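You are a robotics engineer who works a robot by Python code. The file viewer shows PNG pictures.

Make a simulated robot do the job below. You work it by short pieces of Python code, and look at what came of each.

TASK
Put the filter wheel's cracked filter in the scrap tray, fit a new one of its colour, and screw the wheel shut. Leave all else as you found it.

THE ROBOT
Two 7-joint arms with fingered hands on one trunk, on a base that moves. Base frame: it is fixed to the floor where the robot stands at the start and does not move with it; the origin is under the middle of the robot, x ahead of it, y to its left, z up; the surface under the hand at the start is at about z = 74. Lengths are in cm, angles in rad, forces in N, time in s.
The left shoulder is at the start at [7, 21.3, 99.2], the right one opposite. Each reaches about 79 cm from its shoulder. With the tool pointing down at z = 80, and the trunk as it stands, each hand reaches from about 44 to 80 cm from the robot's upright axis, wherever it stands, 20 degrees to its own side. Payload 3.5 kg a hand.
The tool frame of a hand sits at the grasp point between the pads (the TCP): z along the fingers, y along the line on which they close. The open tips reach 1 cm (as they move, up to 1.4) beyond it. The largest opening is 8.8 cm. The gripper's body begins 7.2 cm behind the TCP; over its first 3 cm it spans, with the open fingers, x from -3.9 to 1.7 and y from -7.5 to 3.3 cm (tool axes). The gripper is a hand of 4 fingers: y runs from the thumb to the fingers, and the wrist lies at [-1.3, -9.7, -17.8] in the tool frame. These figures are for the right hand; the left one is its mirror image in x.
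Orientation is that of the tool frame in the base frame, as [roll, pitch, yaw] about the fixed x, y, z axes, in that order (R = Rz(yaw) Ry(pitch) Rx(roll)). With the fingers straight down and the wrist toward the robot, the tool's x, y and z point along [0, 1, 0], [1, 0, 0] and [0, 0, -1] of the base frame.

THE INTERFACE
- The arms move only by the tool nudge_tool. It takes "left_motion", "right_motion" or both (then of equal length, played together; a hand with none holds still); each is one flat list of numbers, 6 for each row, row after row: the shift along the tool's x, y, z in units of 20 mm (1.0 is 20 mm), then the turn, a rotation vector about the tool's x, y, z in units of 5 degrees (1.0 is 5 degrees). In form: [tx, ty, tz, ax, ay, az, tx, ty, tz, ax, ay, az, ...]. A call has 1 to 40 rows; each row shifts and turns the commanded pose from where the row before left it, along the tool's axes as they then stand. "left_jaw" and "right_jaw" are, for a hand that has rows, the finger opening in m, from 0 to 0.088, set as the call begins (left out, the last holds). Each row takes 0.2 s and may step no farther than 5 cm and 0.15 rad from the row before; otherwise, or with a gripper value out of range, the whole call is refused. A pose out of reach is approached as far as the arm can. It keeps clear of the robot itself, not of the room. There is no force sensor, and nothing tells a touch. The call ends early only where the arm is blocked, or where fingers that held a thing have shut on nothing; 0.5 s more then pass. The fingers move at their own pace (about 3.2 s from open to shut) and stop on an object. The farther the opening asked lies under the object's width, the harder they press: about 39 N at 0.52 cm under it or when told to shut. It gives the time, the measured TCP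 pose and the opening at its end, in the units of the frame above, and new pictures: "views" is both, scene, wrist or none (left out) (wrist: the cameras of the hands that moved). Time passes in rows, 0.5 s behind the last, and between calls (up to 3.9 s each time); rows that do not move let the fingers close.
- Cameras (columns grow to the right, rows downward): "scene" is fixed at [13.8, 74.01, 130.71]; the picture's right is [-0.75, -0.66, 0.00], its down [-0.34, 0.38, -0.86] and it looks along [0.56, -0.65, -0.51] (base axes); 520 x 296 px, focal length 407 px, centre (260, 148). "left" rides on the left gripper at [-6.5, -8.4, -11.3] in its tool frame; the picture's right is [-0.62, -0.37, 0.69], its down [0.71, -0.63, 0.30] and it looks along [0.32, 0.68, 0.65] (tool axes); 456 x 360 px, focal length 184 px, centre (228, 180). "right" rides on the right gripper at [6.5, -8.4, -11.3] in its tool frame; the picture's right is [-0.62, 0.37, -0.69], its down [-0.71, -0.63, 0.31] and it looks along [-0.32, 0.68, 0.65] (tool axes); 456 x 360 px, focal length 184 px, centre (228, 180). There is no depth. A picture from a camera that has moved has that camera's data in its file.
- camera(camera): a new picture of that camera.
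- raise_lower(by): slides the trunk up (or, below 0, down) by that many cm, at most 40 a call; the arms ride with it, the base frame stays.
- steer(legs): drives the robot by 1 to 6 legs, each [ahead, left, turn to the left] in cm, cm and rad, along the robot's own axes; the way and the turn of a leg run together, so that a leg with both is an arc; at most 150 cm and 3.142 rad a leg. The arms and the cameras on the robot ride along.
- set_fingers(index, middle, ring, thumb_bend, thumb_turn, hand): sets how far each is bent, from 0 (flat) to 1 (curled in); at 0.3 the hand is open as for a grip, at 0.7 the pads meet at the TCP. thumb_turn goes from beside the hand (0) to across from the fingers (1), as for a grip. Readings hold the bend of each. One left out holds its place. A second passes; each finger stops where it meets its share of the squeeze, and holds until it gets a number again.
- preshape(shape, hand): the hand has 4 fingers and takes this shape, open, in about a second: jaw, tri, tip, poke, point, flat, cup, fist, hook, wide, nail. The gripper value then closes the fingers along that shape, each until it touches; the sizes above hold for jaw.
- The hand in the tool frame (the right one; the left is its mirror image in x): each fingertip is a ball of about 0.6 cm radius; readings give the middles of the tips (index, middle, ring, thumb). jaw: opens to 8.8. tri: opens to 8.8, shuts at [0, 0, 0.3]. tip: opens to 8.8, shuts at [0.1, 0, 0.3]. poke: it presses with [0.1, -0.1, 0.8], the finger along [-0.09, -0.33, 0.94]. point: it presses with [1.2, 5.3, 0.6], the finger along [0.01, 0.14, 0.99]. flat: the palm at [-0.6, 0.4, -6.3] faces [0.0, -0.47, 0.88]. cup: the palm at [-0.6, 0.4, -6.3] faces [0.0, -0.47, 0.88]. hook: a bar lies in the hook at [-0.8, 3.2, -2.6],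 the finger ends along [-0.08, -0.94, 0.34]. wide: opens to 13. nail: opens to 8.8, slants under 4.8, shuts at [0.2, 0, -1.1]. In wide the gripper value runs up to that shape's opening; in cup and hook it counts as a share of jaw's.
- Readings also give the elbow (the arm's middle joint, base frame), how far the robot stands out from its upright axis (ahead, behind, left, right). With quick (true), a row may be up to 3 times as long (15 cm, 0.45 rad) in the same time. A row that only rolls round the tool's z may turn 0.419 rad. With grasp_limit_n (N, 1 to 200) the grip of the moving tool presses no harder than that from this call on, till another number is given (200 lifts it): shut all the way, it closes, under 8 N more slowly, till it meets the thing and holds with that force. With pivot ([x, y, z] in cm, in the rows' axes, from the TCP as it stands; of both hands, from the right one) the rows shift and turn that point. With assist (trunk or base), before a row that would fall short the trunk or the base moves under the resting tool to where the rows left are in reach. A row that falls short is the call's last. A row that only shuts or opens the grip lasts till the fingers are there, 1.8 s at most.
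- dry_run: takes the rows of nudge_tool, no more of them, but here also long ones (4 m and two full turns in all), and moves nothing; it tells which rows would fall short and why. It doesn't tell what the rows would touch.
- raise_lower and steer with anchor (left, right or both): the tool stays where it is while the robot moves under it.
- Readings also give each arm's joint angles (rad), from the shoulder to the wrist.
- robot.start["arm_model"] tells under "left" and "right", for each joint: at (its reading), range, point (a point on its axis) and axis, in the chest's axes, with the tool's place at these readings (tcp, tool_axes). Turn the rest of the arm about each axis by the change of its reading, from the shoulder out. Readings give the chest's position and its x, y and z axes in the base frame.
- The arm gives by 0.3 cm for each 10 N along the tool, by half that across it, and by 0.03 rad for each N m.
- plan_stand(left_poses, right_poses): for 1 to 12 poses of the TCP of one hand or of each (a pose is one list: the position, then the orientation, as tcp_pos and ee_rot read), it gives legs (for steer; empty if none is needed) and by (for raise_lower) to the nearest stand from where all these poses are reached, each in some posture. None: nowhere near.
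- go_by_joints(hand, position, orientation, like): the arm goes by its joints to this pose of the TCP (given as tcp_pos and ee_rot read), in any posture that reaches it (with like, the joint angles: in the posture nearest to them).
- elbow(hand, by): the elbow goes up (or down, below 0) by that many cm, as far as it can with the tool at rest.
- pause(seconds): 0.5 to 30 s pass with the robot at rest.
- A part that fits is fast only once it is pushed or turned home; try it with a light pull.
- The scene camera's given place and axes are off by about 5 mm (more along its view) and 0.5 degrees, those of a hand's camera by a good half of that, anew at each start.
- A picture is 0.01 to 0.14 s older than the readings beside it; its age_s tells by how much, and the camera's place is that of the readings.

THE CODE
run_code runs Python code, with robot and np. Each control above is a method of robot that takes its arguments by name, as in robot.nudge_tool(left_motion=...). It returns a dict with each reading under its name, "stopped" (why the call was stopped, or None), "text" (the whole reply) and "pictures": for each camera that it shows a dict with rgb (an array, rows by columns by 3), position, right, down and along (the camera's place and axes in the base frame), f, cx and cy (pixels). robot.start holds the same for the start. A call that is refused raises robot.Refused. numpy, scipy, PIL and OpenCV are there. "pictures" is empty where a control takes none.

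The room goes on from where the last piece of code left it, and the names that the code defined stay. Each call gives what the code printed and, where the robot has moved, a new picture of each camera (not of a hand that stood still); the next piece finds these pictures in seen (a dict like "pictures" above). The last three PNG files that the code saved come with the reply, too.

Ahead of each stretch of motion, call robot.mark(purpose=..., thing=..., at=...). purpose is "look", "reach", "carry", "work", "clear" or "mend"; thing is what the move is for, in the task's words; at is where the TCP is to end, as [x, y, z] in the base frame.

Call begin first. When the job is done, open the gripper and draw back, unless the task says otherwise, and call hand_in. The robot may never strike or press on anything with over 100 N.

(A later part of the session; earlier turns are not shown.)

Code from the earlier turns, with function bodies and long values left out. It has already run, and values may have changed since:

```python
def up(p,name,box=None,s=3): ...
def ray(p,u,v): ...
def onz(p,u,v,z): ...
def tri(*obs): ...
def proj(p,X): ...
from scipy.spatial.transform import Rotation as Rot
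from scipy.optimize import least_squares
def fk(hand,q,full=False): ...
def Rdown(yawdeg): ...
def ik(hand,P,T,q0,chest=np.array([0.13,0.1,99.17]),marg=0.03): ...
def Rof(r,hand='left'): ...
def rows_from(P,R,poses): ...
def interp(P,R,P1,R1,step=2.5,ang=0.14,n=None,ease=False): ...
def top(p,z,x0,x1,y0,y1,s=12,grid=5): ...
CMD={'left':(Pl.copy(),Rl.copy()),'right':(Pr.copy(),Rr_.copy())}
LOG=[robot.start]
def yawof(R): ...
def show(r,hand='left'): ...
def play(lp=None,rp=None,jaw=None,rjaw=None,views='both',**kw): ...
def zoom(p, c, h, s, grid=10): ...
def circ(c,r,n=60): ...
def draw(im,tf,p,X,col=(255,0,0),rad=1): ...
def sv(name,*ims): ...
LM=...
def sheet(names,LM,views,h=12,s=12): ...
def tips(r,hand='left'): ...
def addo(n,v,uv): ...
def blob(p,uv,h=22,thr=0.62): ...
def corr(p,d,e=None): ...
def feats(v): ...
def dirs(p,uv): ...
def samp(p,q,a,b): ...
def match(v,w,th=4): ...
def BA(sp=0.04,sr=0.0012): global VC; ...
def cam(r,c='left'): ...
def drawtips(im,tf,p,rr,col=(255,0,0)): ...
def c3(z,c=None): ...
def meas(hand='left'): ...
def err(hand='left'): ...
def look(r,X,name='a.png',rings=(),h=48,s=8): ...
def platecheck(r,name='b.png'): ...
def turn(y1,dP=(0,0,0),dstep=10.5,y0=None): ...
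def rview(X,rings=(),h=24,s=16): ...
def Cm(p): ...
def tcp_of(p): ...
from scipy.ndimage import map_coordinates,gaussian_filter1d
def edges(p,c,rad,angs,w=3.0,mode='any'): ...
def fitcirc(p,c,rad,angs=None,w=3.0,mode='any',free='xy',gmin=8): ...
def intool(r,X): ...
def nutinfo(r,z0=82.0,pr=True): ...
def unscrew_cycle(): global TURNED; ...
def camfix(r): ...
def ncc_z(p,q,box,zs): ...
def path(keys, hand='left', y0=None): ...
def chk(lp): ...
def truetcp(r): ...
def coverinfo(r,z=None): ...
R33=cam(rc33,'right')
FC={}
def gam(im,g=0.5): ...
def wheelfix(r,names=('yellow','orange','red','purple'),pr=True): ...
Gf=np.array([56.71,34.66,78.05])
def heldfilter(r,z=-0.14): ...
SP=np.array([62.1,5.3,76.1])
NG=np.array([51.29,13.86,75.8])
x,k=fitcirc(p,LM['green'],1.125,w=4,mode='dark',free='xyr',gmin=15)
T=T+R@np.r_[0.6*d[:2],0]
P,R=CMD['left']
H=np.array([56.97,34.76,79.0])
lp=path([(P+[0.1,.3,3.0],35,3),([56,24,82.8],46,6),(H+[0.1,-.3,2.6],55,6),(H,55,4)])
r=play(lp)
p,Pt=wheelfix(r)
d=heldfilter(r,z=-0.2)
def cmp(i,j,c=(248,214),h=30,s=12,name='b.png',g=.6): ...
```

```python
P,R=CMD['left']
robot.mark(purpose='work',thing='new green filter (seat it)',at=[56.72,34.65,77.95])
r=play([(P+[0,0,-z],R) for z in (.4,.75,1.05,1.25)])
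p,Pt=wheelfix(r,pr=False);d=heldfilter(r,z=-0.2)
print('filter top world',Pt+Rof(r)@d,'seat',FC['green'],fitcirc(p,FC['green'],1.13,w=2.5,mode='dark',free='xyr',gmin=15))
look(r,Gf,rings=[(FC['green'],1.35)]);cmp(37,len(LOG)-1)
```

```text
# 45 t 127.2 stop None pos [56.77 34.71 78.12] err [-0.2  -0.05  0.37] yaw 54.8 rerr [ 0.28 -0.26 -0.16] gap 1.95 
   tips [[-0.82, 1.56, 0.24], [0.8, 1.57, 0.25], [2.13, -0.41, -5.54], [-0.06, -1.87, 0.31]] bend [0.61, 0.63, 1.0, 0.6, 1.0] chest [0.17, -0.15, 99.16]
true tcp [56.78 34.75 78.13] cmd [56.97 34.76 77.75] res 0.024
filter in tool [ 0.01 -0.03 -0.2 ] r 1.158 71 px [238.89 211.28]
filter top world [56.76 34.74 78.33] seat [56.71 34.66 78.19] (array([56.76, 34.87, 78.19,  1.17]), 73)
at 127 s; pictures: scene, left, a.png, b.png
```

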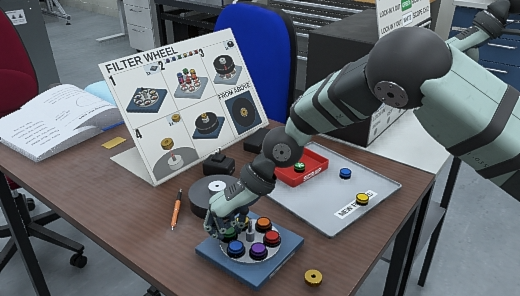

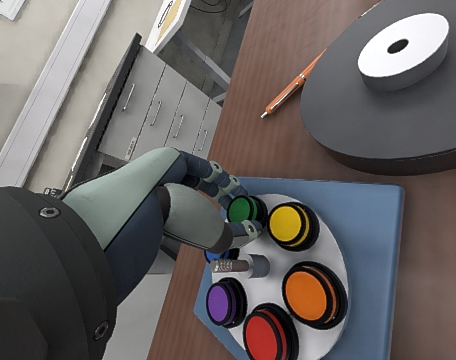

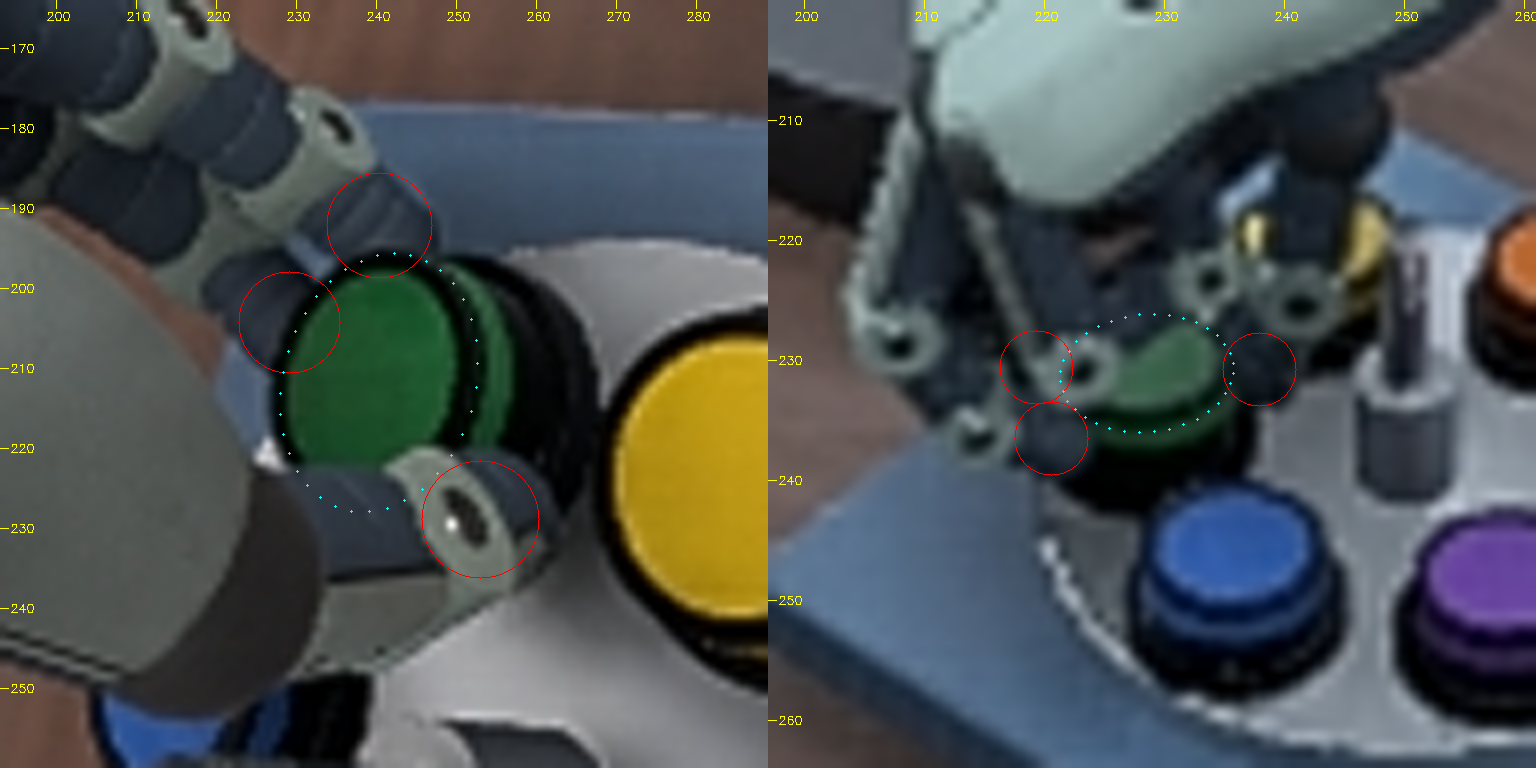

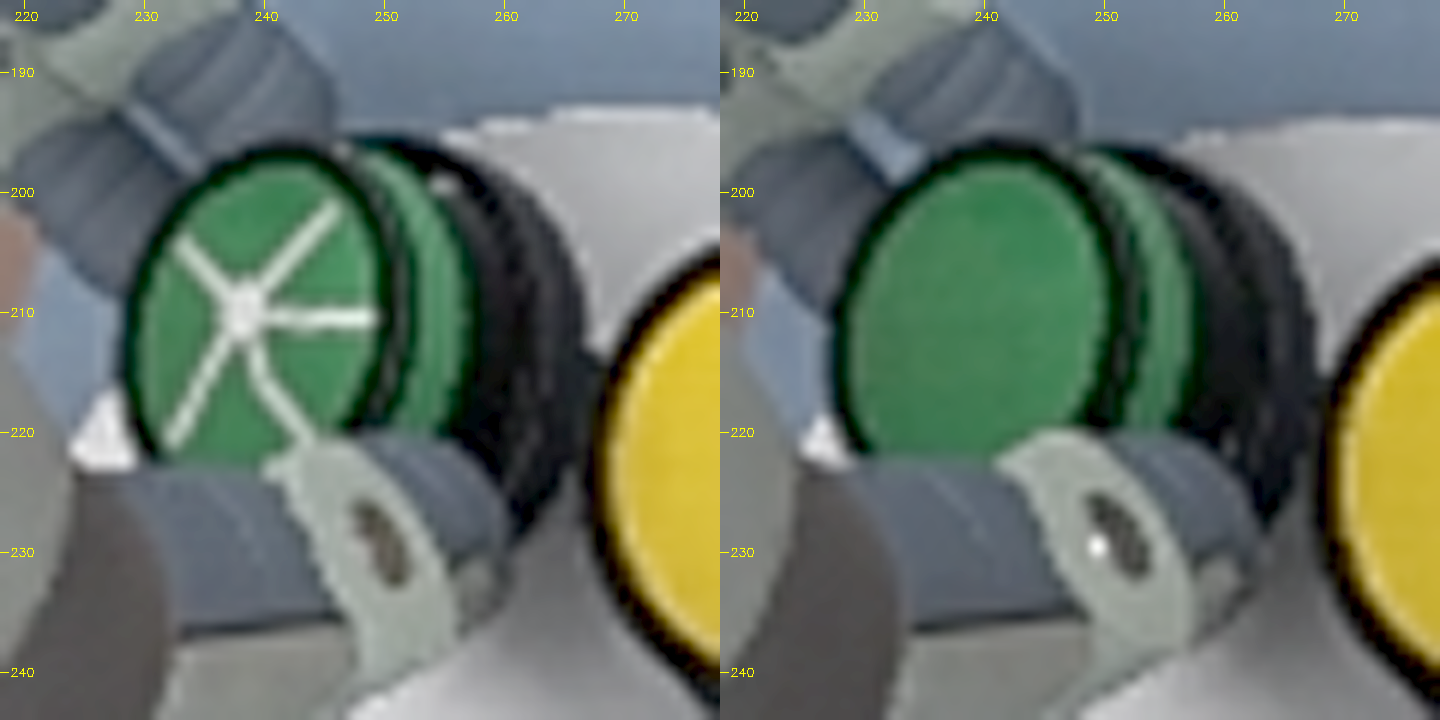

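```python
P,R=CMD['left']
r=play([(P+[-.03,-.07,.2],R),(P+[-.05,-.13,.2],R),(P+[-.05,-.13,.1],R),(P+[-.05,-.13,0],R)])
p,Pt=wheelfix(r,pr=False);d=heldfilter(r,z=-0.2)
print('filter top world',Pt+Rof(r)@d,'seat',FC['green'],fitcirc(p,FC['green'],1.13,w=2.5,mode='dark',free='xyr',gmin=15))
look(r,Gf,rings=[(FC['green'],1.35)]);cmp(37,len(LOG)-1)
```

```text
# 46 t 128.1 stop None pos [56.78 34.77 78.05] err [-0.14  0.14  0.3 ] yaw 54.8 rerr [ 0.37 -0.33 -0.16] gap 1.96 
   tips [[-0.8, 1.56, 0.43], [0.8, 1.57, 0.25], [2.13, -0.41, -5.54], [-0.06, -1.87, 0.31]] bend [0.61, 0.62, 1.0, 0.6, 1.0] chest [0.16, -0.14, 99.16]
true tcp [56.72 34.69 78.14] cmd [56.92 34.63 77.75] res 0.025
filter in tool [ 0.01 -0.02 -0.2 ] r 1.158 76 px [238.82 211.23]
filter top world [56.7  34.69 78.34] seat [56.71 34.66 78.19] (array([56.69, 34.82, 78.19,  1.17]), 74)
at 128 s; pictures: scene, a.png, b.png
```

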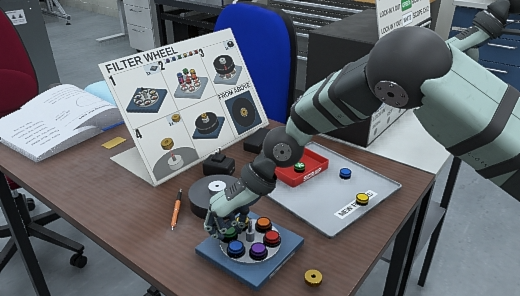

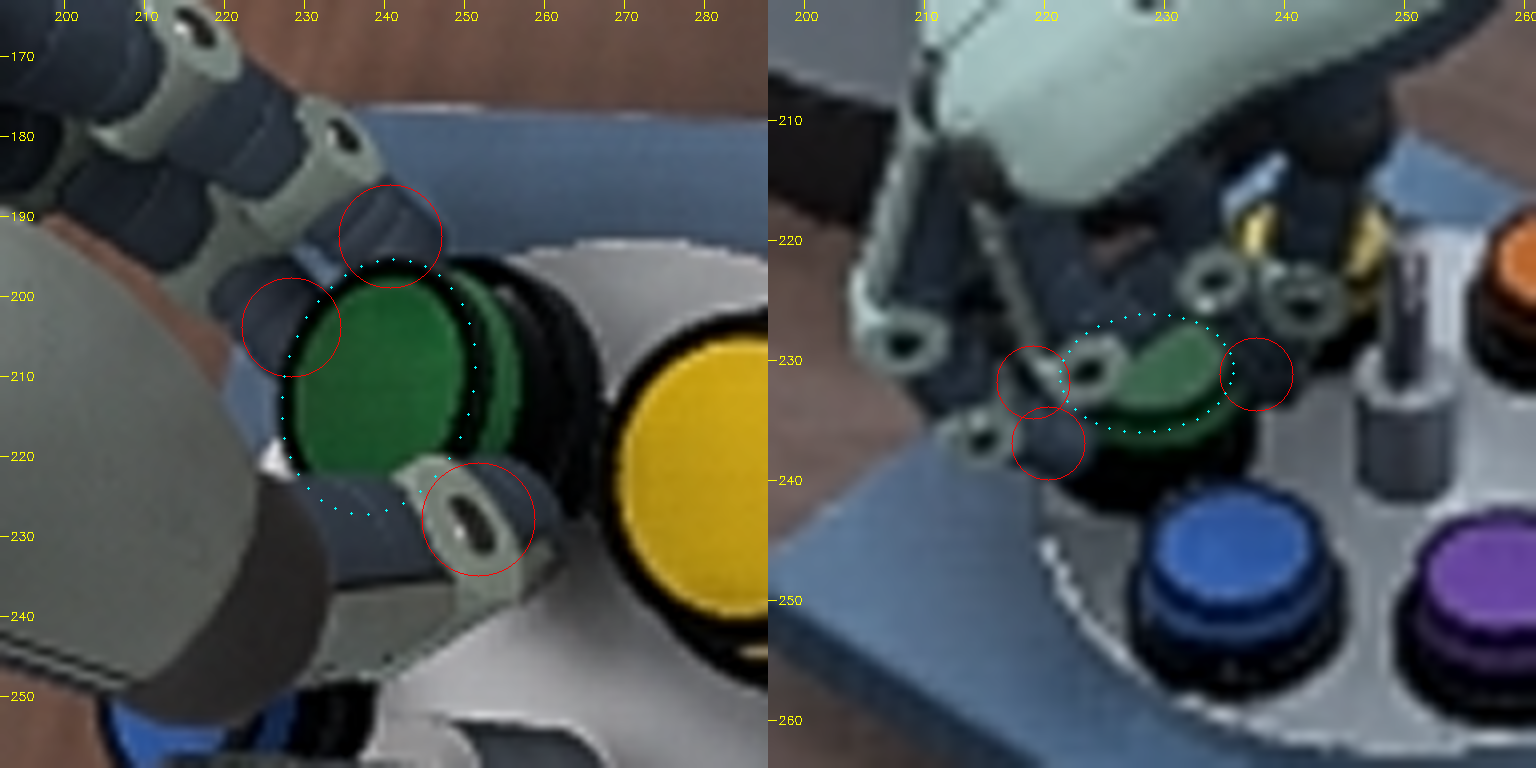

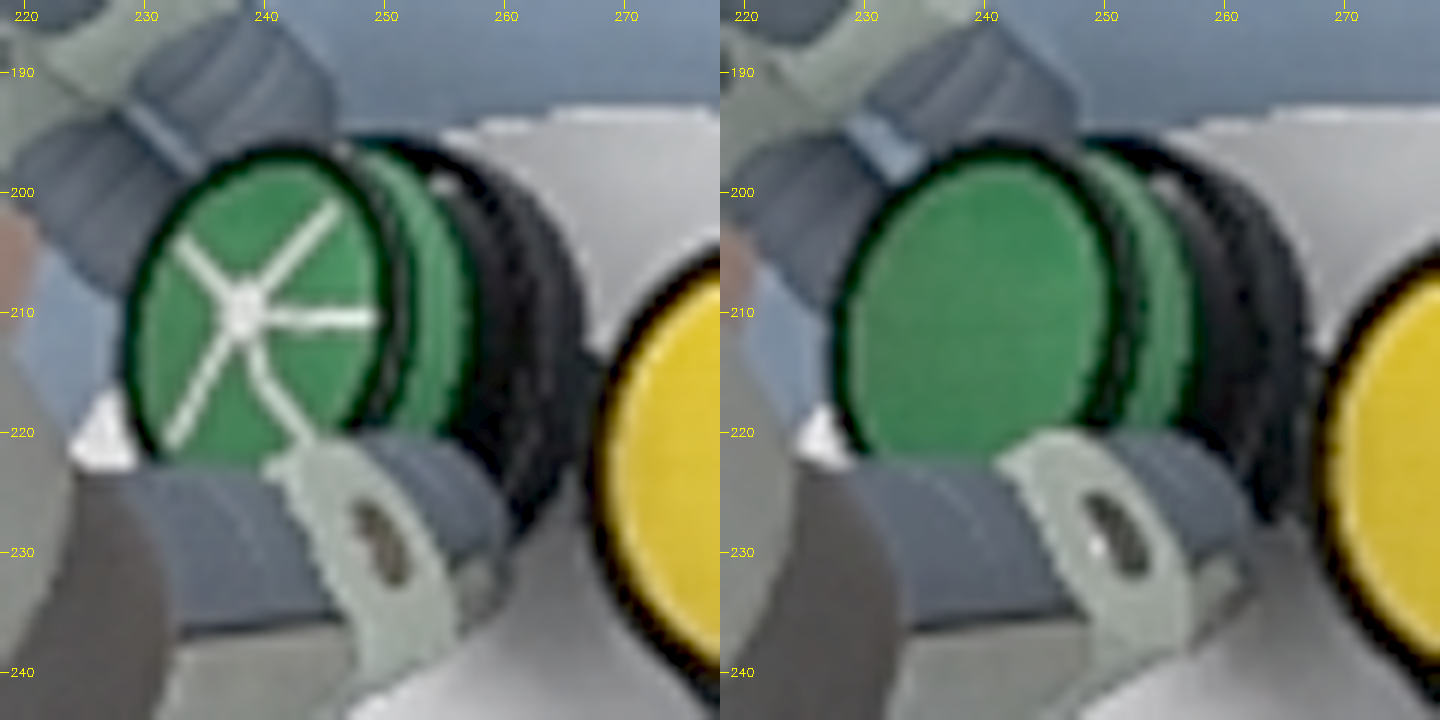

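```python
P,R=CMD['left']
robot.mark(purpose='clear',thing='new green filter',at=[56.72,34.67,78.15])
r=play([(P+[0.02,.04,.3],R)]*4,jaw=0.038)
for i in (35,36,37,len(LOG)-1):
    p,Pt=wheelfix(LOG[i],pr=False);print(i,fitcirc(p,FC['green'],1.13,w=2.5,mode='dark',free='xyr',gmin=15),fitcirc(p,FC['green']-[0,0,.05],1.33,angs=np.arange(30,160,3),w=1.5,mode='bright',free='z',gmin=10))
look(r,Gf,rings=[(FC['green'],1.35)]);cmp(36,len(LOG)-1)
```

```text
# 47 t 130.0 stop None pos [56.82 34.49 77.96] err [-0.12 -0.18 -0.09] yaw 54.8 rerr [ 0.2  -0.07 -0.21] gap 3.86 
   tips [[-0.82, 2.47, 0.4], [0.89, 2.59, 0.37], [2.15, -0.57, -4.55], [0.02, -2.55, 0.25]] bend [0.53, 0.52, 0.95, 0.52, 1.0] chest [0.21, 0.05, 99.11]
true tcp [56.49 34.53 80.52] cmd [56.94 34.67 78.05] res 0.024
35 (array([56.7 , 34.66, 78.19,  1.13]), 78) (array([56.71, 34.66, 78.23,  1.33]), 43)
true tcp [56.74 34.65 78.11] cmd [56.94 34.67 78.05] res 0.021
36 (array([56.7 , 34.66, 78.19,  1.13]), 80) (array([56.71, 34.66, 78.23,  1.33]), 44)
true tcp [56.73 34.67 78.14] cmd [56.94 34.67 78.05] res 0.021
37 (array([56.74, 34.78, 78.19,  1.1 ]), 66) (array([56.71, 34.66, 78.32,  1.33]), 41)
true tcp [56.76 34.65 78.08] cmd [56.94 34.67 78.05] res 0.025
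47 (array([56.68, 34.61, 78.19,  1.13]), 89) (array([56.71, 34.66, 78.18,  1.33]), 38)
at 130 s; pictures: scene, left, a.png, b.png
```

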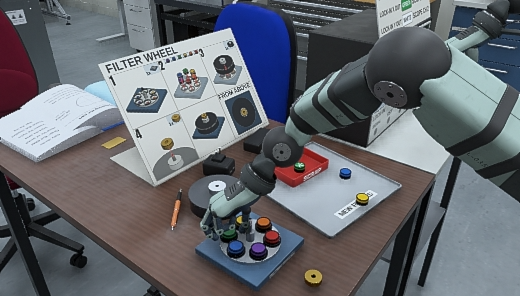

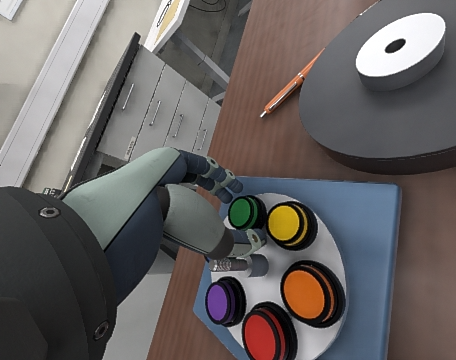

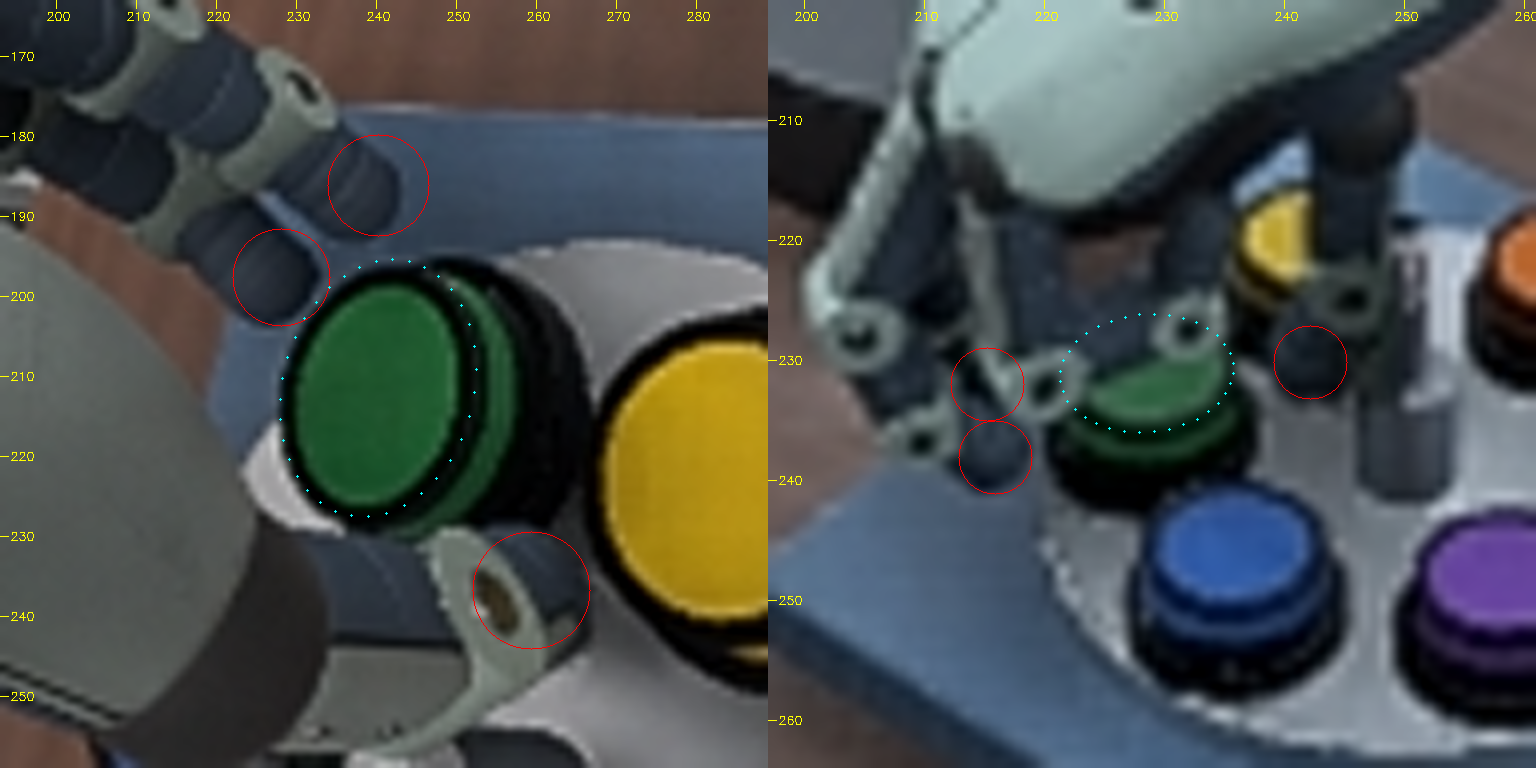

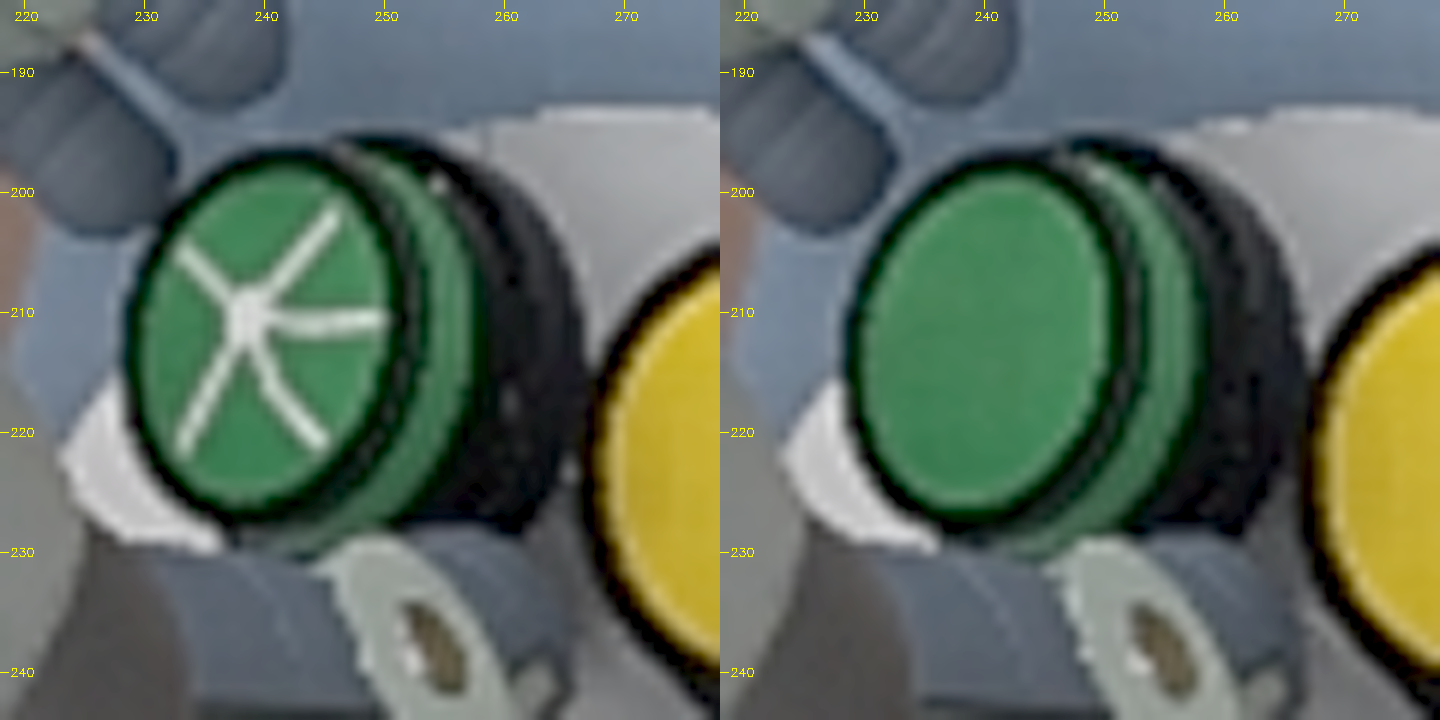

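```python
P,R=CMD['left']
robot.mark(purpose='reach',thing="filter wheel's cover",at=[68.55,26.3,78.3])
lp=path([(P+[0,0,2.8],55,3),([62,32,82.3],44,4),([68.5,26.7,81.8],30,4),([68.72,26.5,80.0],30,2)])
chk(lp)
r=play(lp,jaw=0.05)
def coverinfo(r,c=None):
    p=cam(r);P,R=tcp_of(r['pictures']['left'])
    if c is None:c=P+R@np.array([0.08,0,1.13])
    cv,n=fitcirc(p,c,6.3,w=4,free='xyz')
    kb,n2=fitcirc(p,cv[:3]+[0,0,1.37],1.9,w=2.5,mode='dark',free='xy')
    print('cover top in tool',intool(r,cv[:3]),n,'knob',intool(r,kb[:3]),n2,'world',cv[:3])
    return intool(r,cv[:3])
d=coverinfo(r,np.array([68.5,26.3,77.2]))
look(r,[68.5,26.3,78.3])
S_=cam(r,'scene');R_=cam(robot.camera(camera='right'),'right')
for n in FC:
    try:print(n,tri((S_,*blob(S_,proj(S_,FC[n]))[0]),(R_,*blob(R_,proj(R_,FC[n]),h=10)[0])),FC[n])
    except Exception as e:print(n,e)
sv('b.png',zoom(S_,(250,240),36,10)[0],zoom(R_,proj(R_,c3(78)),36,10)[0])
```

```text
rows 13 max step 2.70 cm max turn 0.081
every row is in reach

# 48 t 133.2 stop None pos [68.64 26.11 80.01] err [-0.08 -0.39  0.01] yaw 29.7 rerr [ 0.18  0.14 -0.31] gap 4.84 
   tips [[-0.77, 3.05, 0.41], [0.74, 3.03, 0.27], [2.15, -0.57, -4.55], [0.08, -3.14, 0.29]] bend [0.47, 0.48, 0.95, 0.49, 1.0] chest [0.24, 0.02, 99.11]
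cover top in tool [ 0.2  -0.08  2.93] 60 knob [ 0.21 -0.08  1.56] 75 world [68.4  26.44 77.09]
yellow (array([56.94, 30.59, 78.2 ]), [0.02, 0.02]) [56.95 30.58 78.19]
orange (array([53.53, 28.33, 78.19]), [0.03, 0.03]) [53.52 28.32 78.18]
red (array([49.86, 30.17, 78.2 ]), [0.02, 0.02]) [49.84 30.16 78.19]
purple (array([49.63, 34.23, 78.2 ]), [0.04, 0.04]) [49.63 34.23 78.19]
blue (array([53.05, 36.5 , 78.2 ]), [0.02, 0.02]) [53.04 36.5  78.19]
green (array([56.69, 34.62, 78.21]), [0.02, 0.02]) [56.71 34.66 78.19]
at 133 s; pictures: scene, left, a.png, b.png
```

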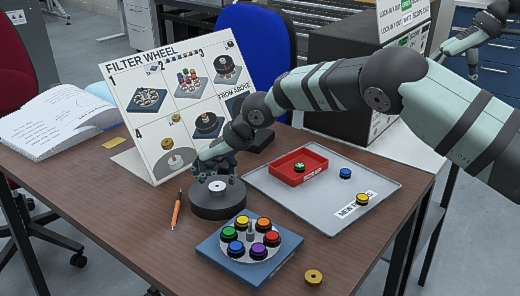

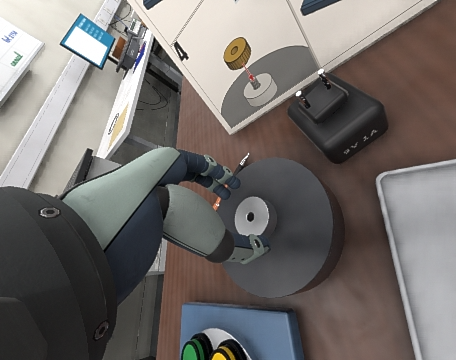

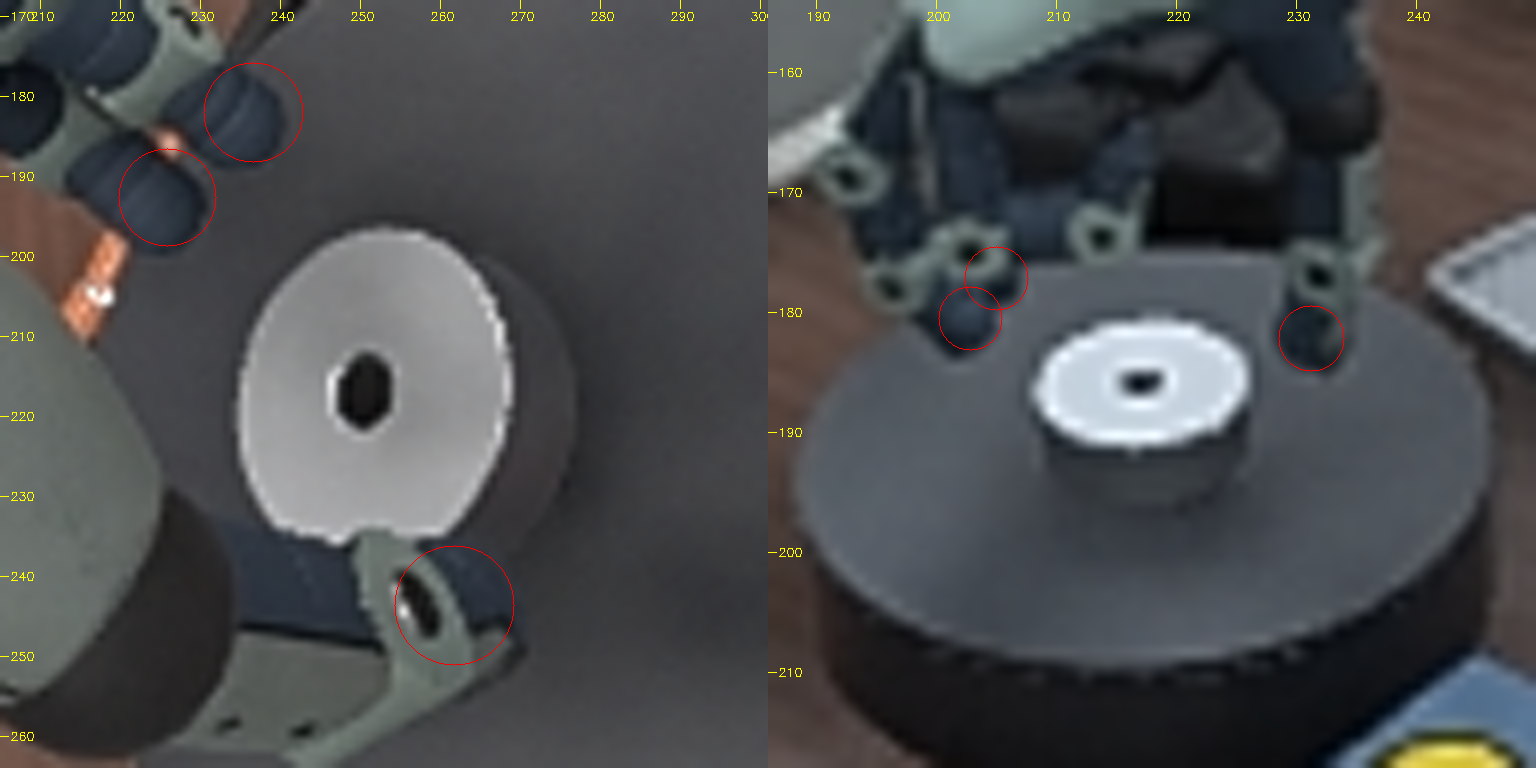

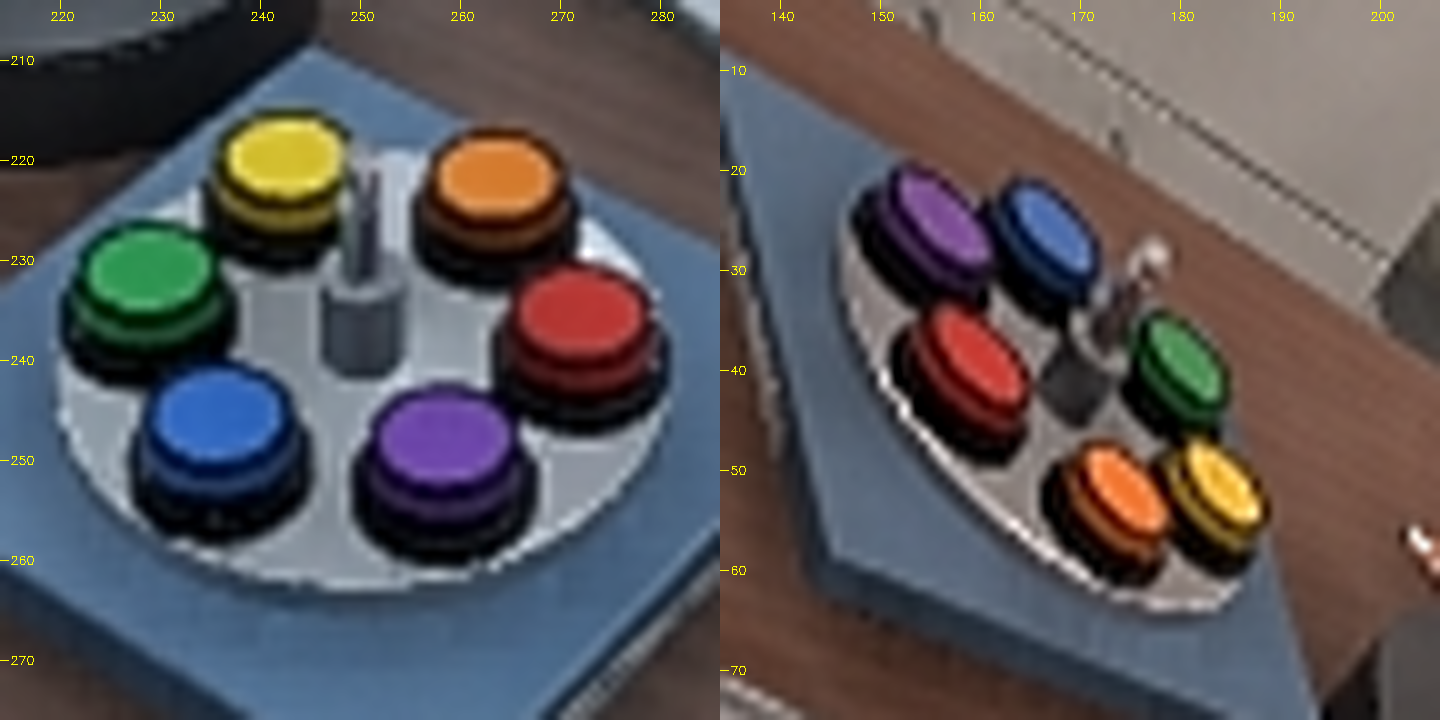

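```python
P,R=CMD['left']
T=P+R@(d-[0.07,0,1.13])
r=play([(T+[0,0,1.0],R),(T+[0,0,.3],R),(T,R)])
d=coverinfo(r)-[0.07,0,1.13];assert np.linalg.norm(d)<0.35
T=T+0.6*R@d
r=play([(T,R)]*5,jaw=0.0,grasp_limit_n=20);d=coverinfo(r)
assert 2.4<r['left_finger_gap']<3.7
robot.mark(purpose='carry',thing="filter wheel's cover",at=[53.3,32.4,80.1])
H=np.array([53.5,32.4,84.0])
lp=path([(T+[0,0,4.5],30,5),([63,29,87.8],30,5),(H+[.2,0,3.4],30,7),(H,30,4)])
chk(lp)
r=play(lp);d=coverinfo(r)
cmp(32,len(LOG)-1,c=(305,228),h=110,s=3,g=.8);look(r,c3(83))
```

```text
# 49 t 134.1 stop None pos [68.5  26.21 78.27] err [-0.08 -0.37  0.07] yaw 29.8 rerr [ 0.18  0.14 -0.19] gap 4.84 
   tips [[-0.77, 3.05, 0.41], [0.74, 3.03, 0.27], [2.15, -0.57, -4.55], [0.08, -3.14, 0.29]] bend [0.47, 0.48, 0.95, 0.49, 1.0] chest [0.24, 0.03, 99.11]
cover top in tool [0.02 0.03 1.17] 55 knob [ 0.02  0.06 -0.2 ] 85 world [68.44 26.39 77.15]
# 50 t 136.3 stop None pos [68.51 26.35 78.31] err [-0.11 -0.21  0.13] yaw 29.8 rerr [ 0.18  0.14 -0.19] gap 2.91 
   tips [[-0.67, 2.08, 0.34], [0.85, 1.97, 0.25], [2.09, -0.58, -5.31], [0.01, -2.16, 0.19]] bend [0.57, 0.57, 1.0, 0.55, 1.0] chest [0.25, 0.03, 99.1]
cover top in tool [-0.03 -0.06  1.08] 54 knob [-0.04 -0.04 -0.29] 66 world [68.39 26.32 77.16]
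rows 21 max step 1.98 cm max turn 0.000
every row is in reach

# 51 t 140.8 stop None pos [53.43 32.31 84.15] err [-0.07 -0.09  0.15] yaw 29.8 rerr [ 0.18  0.14 -0.19] gap 2.89 
   tips [[-0.67, 2.08, 0.34], [0.85, 1.97, 0.25], [2.13, -0.36, -5.53], [0.01, -2.16, 0.19]] bend [0.57, 0.57, 1.0, 0.55, 1.0] chest [0.21, 0.09, 99.09]
cover top in tool [-0.06 -0.04  1.11] 58 knob [-0.04 -0.03 -0.26] 67 world [53.21 32.3  83.14]
at 141 s; pictures: scene, left, b.png, a.png
```

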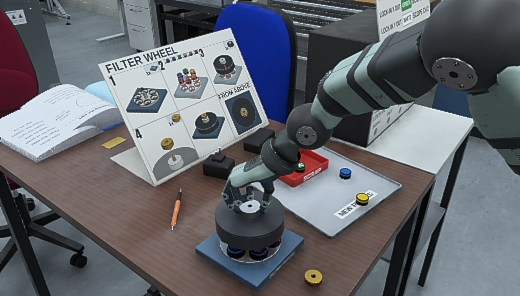

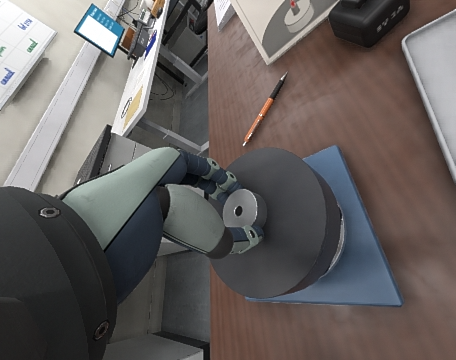

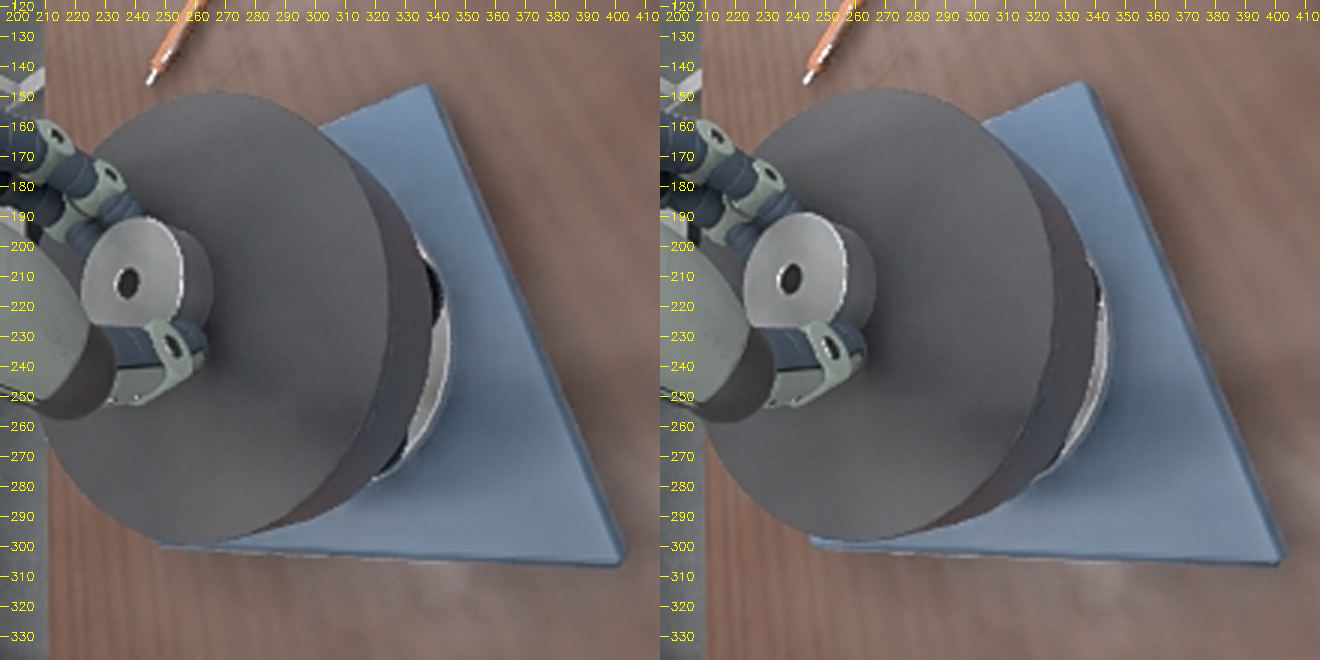

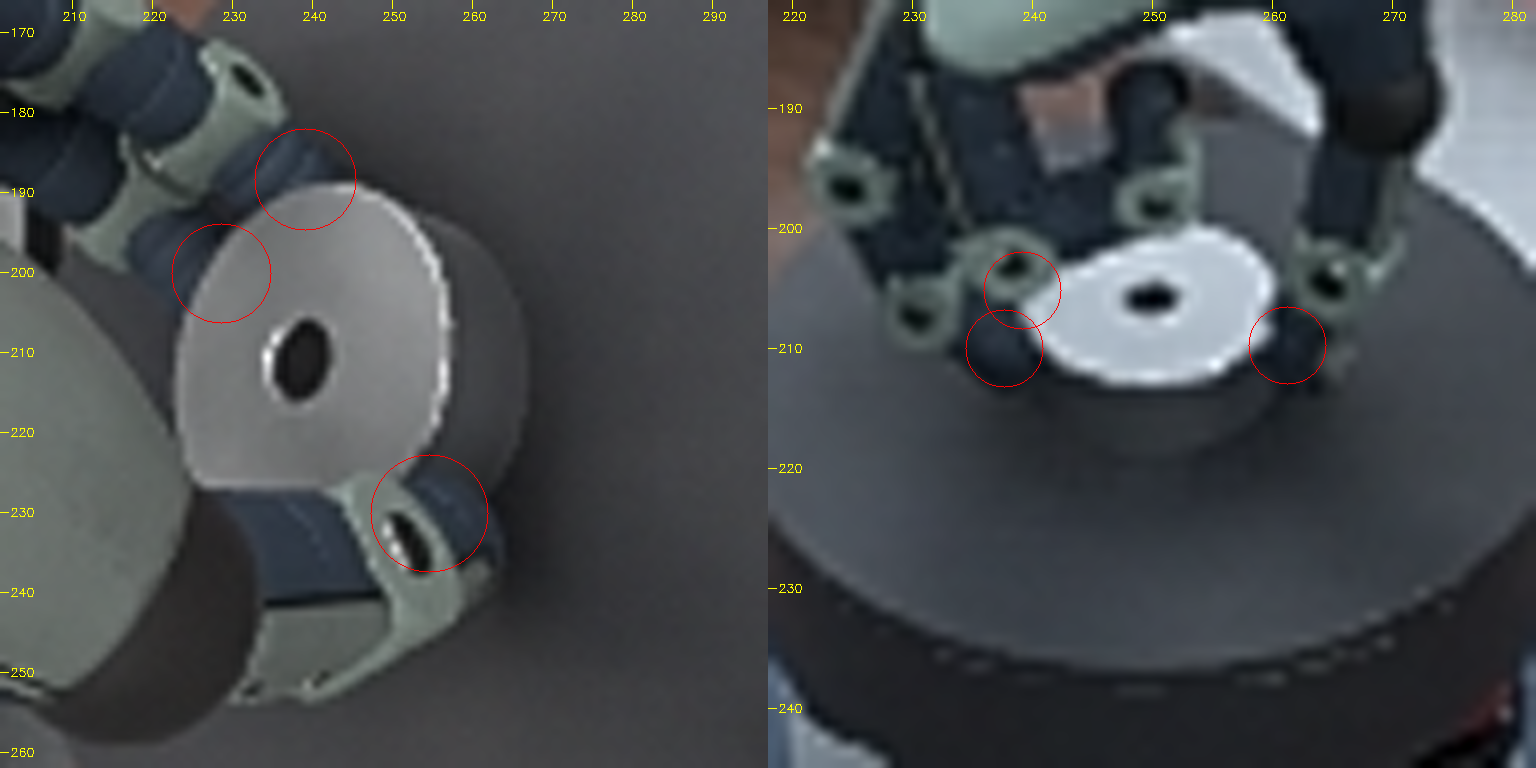

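```python
COR=[np.array(x) for x in ([46.35,24.6],[61.05,25.5],[60.2,40.2],[45.5,39.35])]
def plate_pts(p,w=5):
    out={}
    im=p['rgb'].astype(float);ch=(im[...,2]-im[...,0]);o=np.array(p['position'])
    for k in range(4):
        a,b=COR[k],COR[(k+1)%4];t=(b-a)/np.linalg.norm(b-a);n=np.array([t[1],-t[0]])
        z=74.2 if (o[:2]-a)@n>0 else 75.6
        s=np.linspace(.04,.96,60);X=np.c_[a+np.outer(s,b-a),np.full(len(s),z)]
        uv=proj(p,X);tt=uv[-1]-uv[0];tt/=np.linalg.norm(tt);nn=np.array([tt[1],-tt[0]])
        nn*=np.sign((proj(p,X[30]+np.r_[n,0]*.1)-uv[30])@nn)
        q=np.arange(-w,w+.01,.1);pts=uv[:,None]+nn*q[None,:,None]
        v=map_coordinates(ch,[pts[...,1]-.5,pts[...,0]-.5],order=3,mode='nearest')
        g=-gaussian_filter1d(v,5,axis=1,order=1)*10;kk=g.argmax(1)
        ok=(v[:,:10].mean(1)>15)&(v[:,-10:].mean(1)<-12)&(uv[:,0]<450)&(uv[:,1]<354)&(uv.min(1)>6)
        e=pts[np.arange(len(s)),kk][ok]
        if len(e)>5:out[k]=(e,z,a,t,n)
    return out
def onplane(p,e,z):
    D=dirs(p,e);o=np.array(p['position']);return o+D*((z-o[2])/D[:,2])[:,None]
def platefix(r,refs):
    ref={}
    for q in refs:
        for k,(e,z,a,t,n) in plate_pts(q).items():
            Q=onplane(q,e,z)[:,:2]-a;ref.setdefault(k,[]).append(np.c_[Q@t,Q@n])
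    ref={k:np.polyfit(*np.vstack(v).T,1) for k,v in ref.items()}
    p=cam(r);E=plate_pts(p);o=np.array(p['position']);P,R=tcp_of(r['pictures']['left'])
    def mk(x):
        q=dict(p);Z=Rot.from_euler('z',x[3]).as_matrix();q['position']=P+Z@(o-P)+x[:3]
        for a in ('right','down','along'):q[a]=Z@p[a]
        return q
    def f(x):
        q=mk(x);out=[]
        for k,(e,z,a,t,n) in E.items():
            if k in ref:Q=onplane(q,e,z)[:,:2]-a;out.append(Q@n-np.polyval(ref[k],Q@t))
        return np.concatenate(out+[x*[.05,.05,.1,5]])
    s=least_squares(f,np.zeros(4),loss='soft_l1',f_scale=.03)
    print('platefix tcp',P+s.x[:3],'corr',s.x[:3],'yaw %.2f'%np.degrees(s.x[3]),'rms %.3f'%s.fun.std(),{k:len(v[0]) for k,v in E.items()})
    return mk(s.x),P+s.x[:3]
REF30=[camfix(LOG[i]) for i in (29,30)]
def coverworld(r):
    p,Pt=platefix(r,REF30);cv,n=fitcirc(p,Pt-[0,0,1.12],6.3,w=4,free='xyz');print('  cover by hand camera',cv[:3],n)
    s=cam(r,'scene');print('  scene',fitcirc(s,cv[:3],6.3,w=2,free='xy'),fitcirc(s,cv[:3]+[0,0,1.39],1.9,w=2,mode='dark',free='xy'))
    return cv[:3]
for i in (29,30,31,32,51):cw=coverworld(LOG[i])
rc=robot.camera(camera='right');q=dict(R33);q['rgb']=rc['pictures']['right']['rgb']
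im,tf=zoom(q,proj(q,cw),36,12)
for dz,rad in((0,6.3),(-3.04,6.3),(1.39,1.9)):draw(im,tf,q,circ(c3(cw[2]+dz),rad))
draw(im,tf,q,circ(c3(76.58),5.79),col=(0,255,0))
sv('a.png',im)
```

```text
platefix tcp [53.1  32.56 81.8 ] corr [-0.    0.16 -0.02] yaw 0.03 rms 0.036 {0: 50, 1: 17, 2: 8, 3: 60}
  cover by hand camera [52.92 32.56 80.62] 15
  scene (array([52.57, 32.39, 80.62,  6.3 ]), 9) (array([52.84, 32.56, 82.01,  1.9 ]), 9)
platefix tcp [53.22 32.55 80.16] corr [-0.03  0.09 -0.15] yaw -0.15 rms 0.045 {0: 59, 1: 16, 2: 6, 3: 60}
  cover by hand camera [53.26 32.42 78.99] 61
  scene (array([53.25, 32.4 , 78.99,  6.3 ]), 43) (array([53.28, 32.37, 80.38,  1.9 ]), 59)
platefix tcp [53.33 32.38 80.11] corr [-0.01  0.1   0.02] yaw 0.00 rms 0.052 {0: 60, 1: 17, 2: 6, 3: 60}
  cover by hand camera [53.24 32.47 78.98] 63
  scene (array([53.25, 32.45, 78.98,  6.3 ]), 45) (array([53.27, 32.42, 80.37,  1.9 ]), 46)
platefix tcp [53.33 32.41 84.37] corr [-0.03  0.01 -0.03] yaw -0.17 rms 0.026 {0: 60, 1: 15, 3: 44}
  cover by hand camera [53.27 32.46 83.24] 51
  scene (array([53.14, 32.52, 83.24,  6.3 ]), 38) (array([53.16, 32.48, 84.63,  1.9 ]), 44)
platefix tcp [53.3  32.41 84.16] corr [ 0.08  0.05 -0.08] yaw 0.01 rms 0.028 {0: 60, 1: 14, 3: 41}
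  cover by hand camera [53.3  32.34 83.05] 57
  scene (array([53.34, 32.29, 83.05,  6.3 ]), 28) (array([53.34, 32.27, 84.44,  1.9 ]), 37)
at 141 s; pictures: a.png
```

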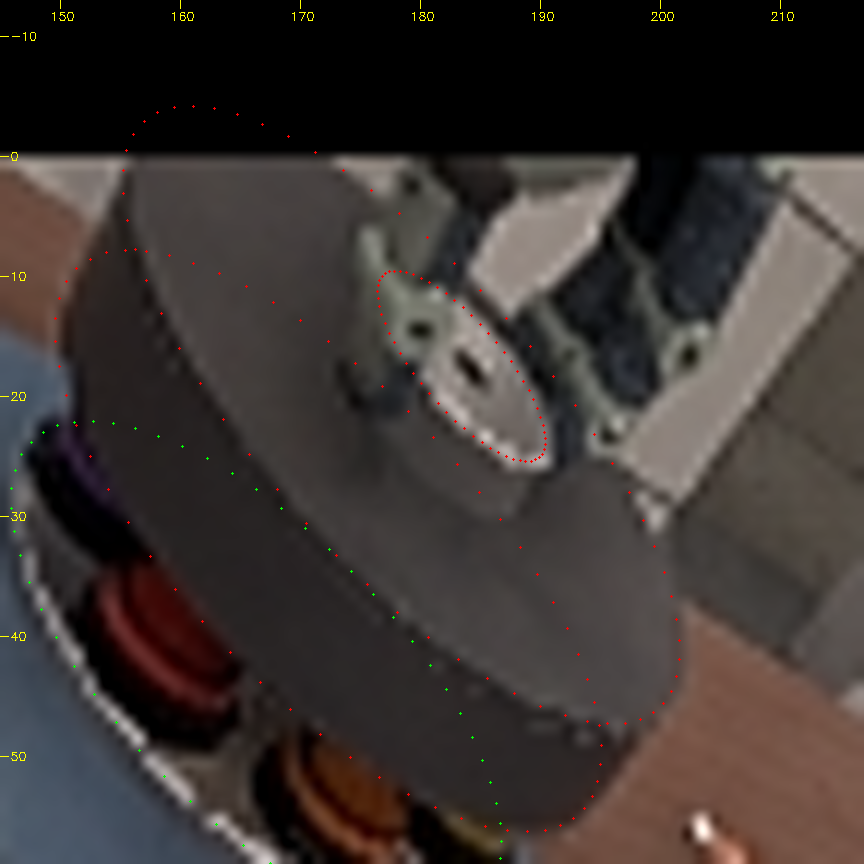

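```python
P,R=CMD['left']
T=P+[-.05,.08,0]
r=play([(T+[0,0,-z],R) for z in (.4,.85,1.25,1.65)])
cw=coverworld(r);d=coverinfo(r)
look(r,c3(82));platecheck(r)
```

```text
# 52 t 142.0 stop None pos [53.27 32.34 82.5 ] err [-0.18 -0.14  0.15] yaw 29.8 rerr [ 0.22  0.08 -0.19] gap 2.83 
   tips [[-0.67, 2.08, 0.34], [0.85, 1.97, 0.25], [2.13, -0.37, -5.59], [0.01, -2.16, 0.19]] bend [0.57, 0.57, 1.0, 0.55, 1.0] chest [0.2, 0.09, 99.09]
platefix tcp [53.22 32.47 82.52] corr [-0.09  0.1  -0.11] yaw 0.03 rms 0.030 {0: 60, 1: 14, 3: 60}
  cover by hand camera [53.23 32.4  81.41] 55
  scene (array([53.17, 32.39, 81.41,  6.3 ]), 36) (array([53.16, 32.36, 82.8 ,  1.9 ]), 43)
cover top in tool [-0.07 -0.02  1.1 ] 52 knob [-0.03 -0.02 -0.27] 62 world [53.32 32.3  81.53]
at 142 s; pictures: scene, left, a.png, b.png
```

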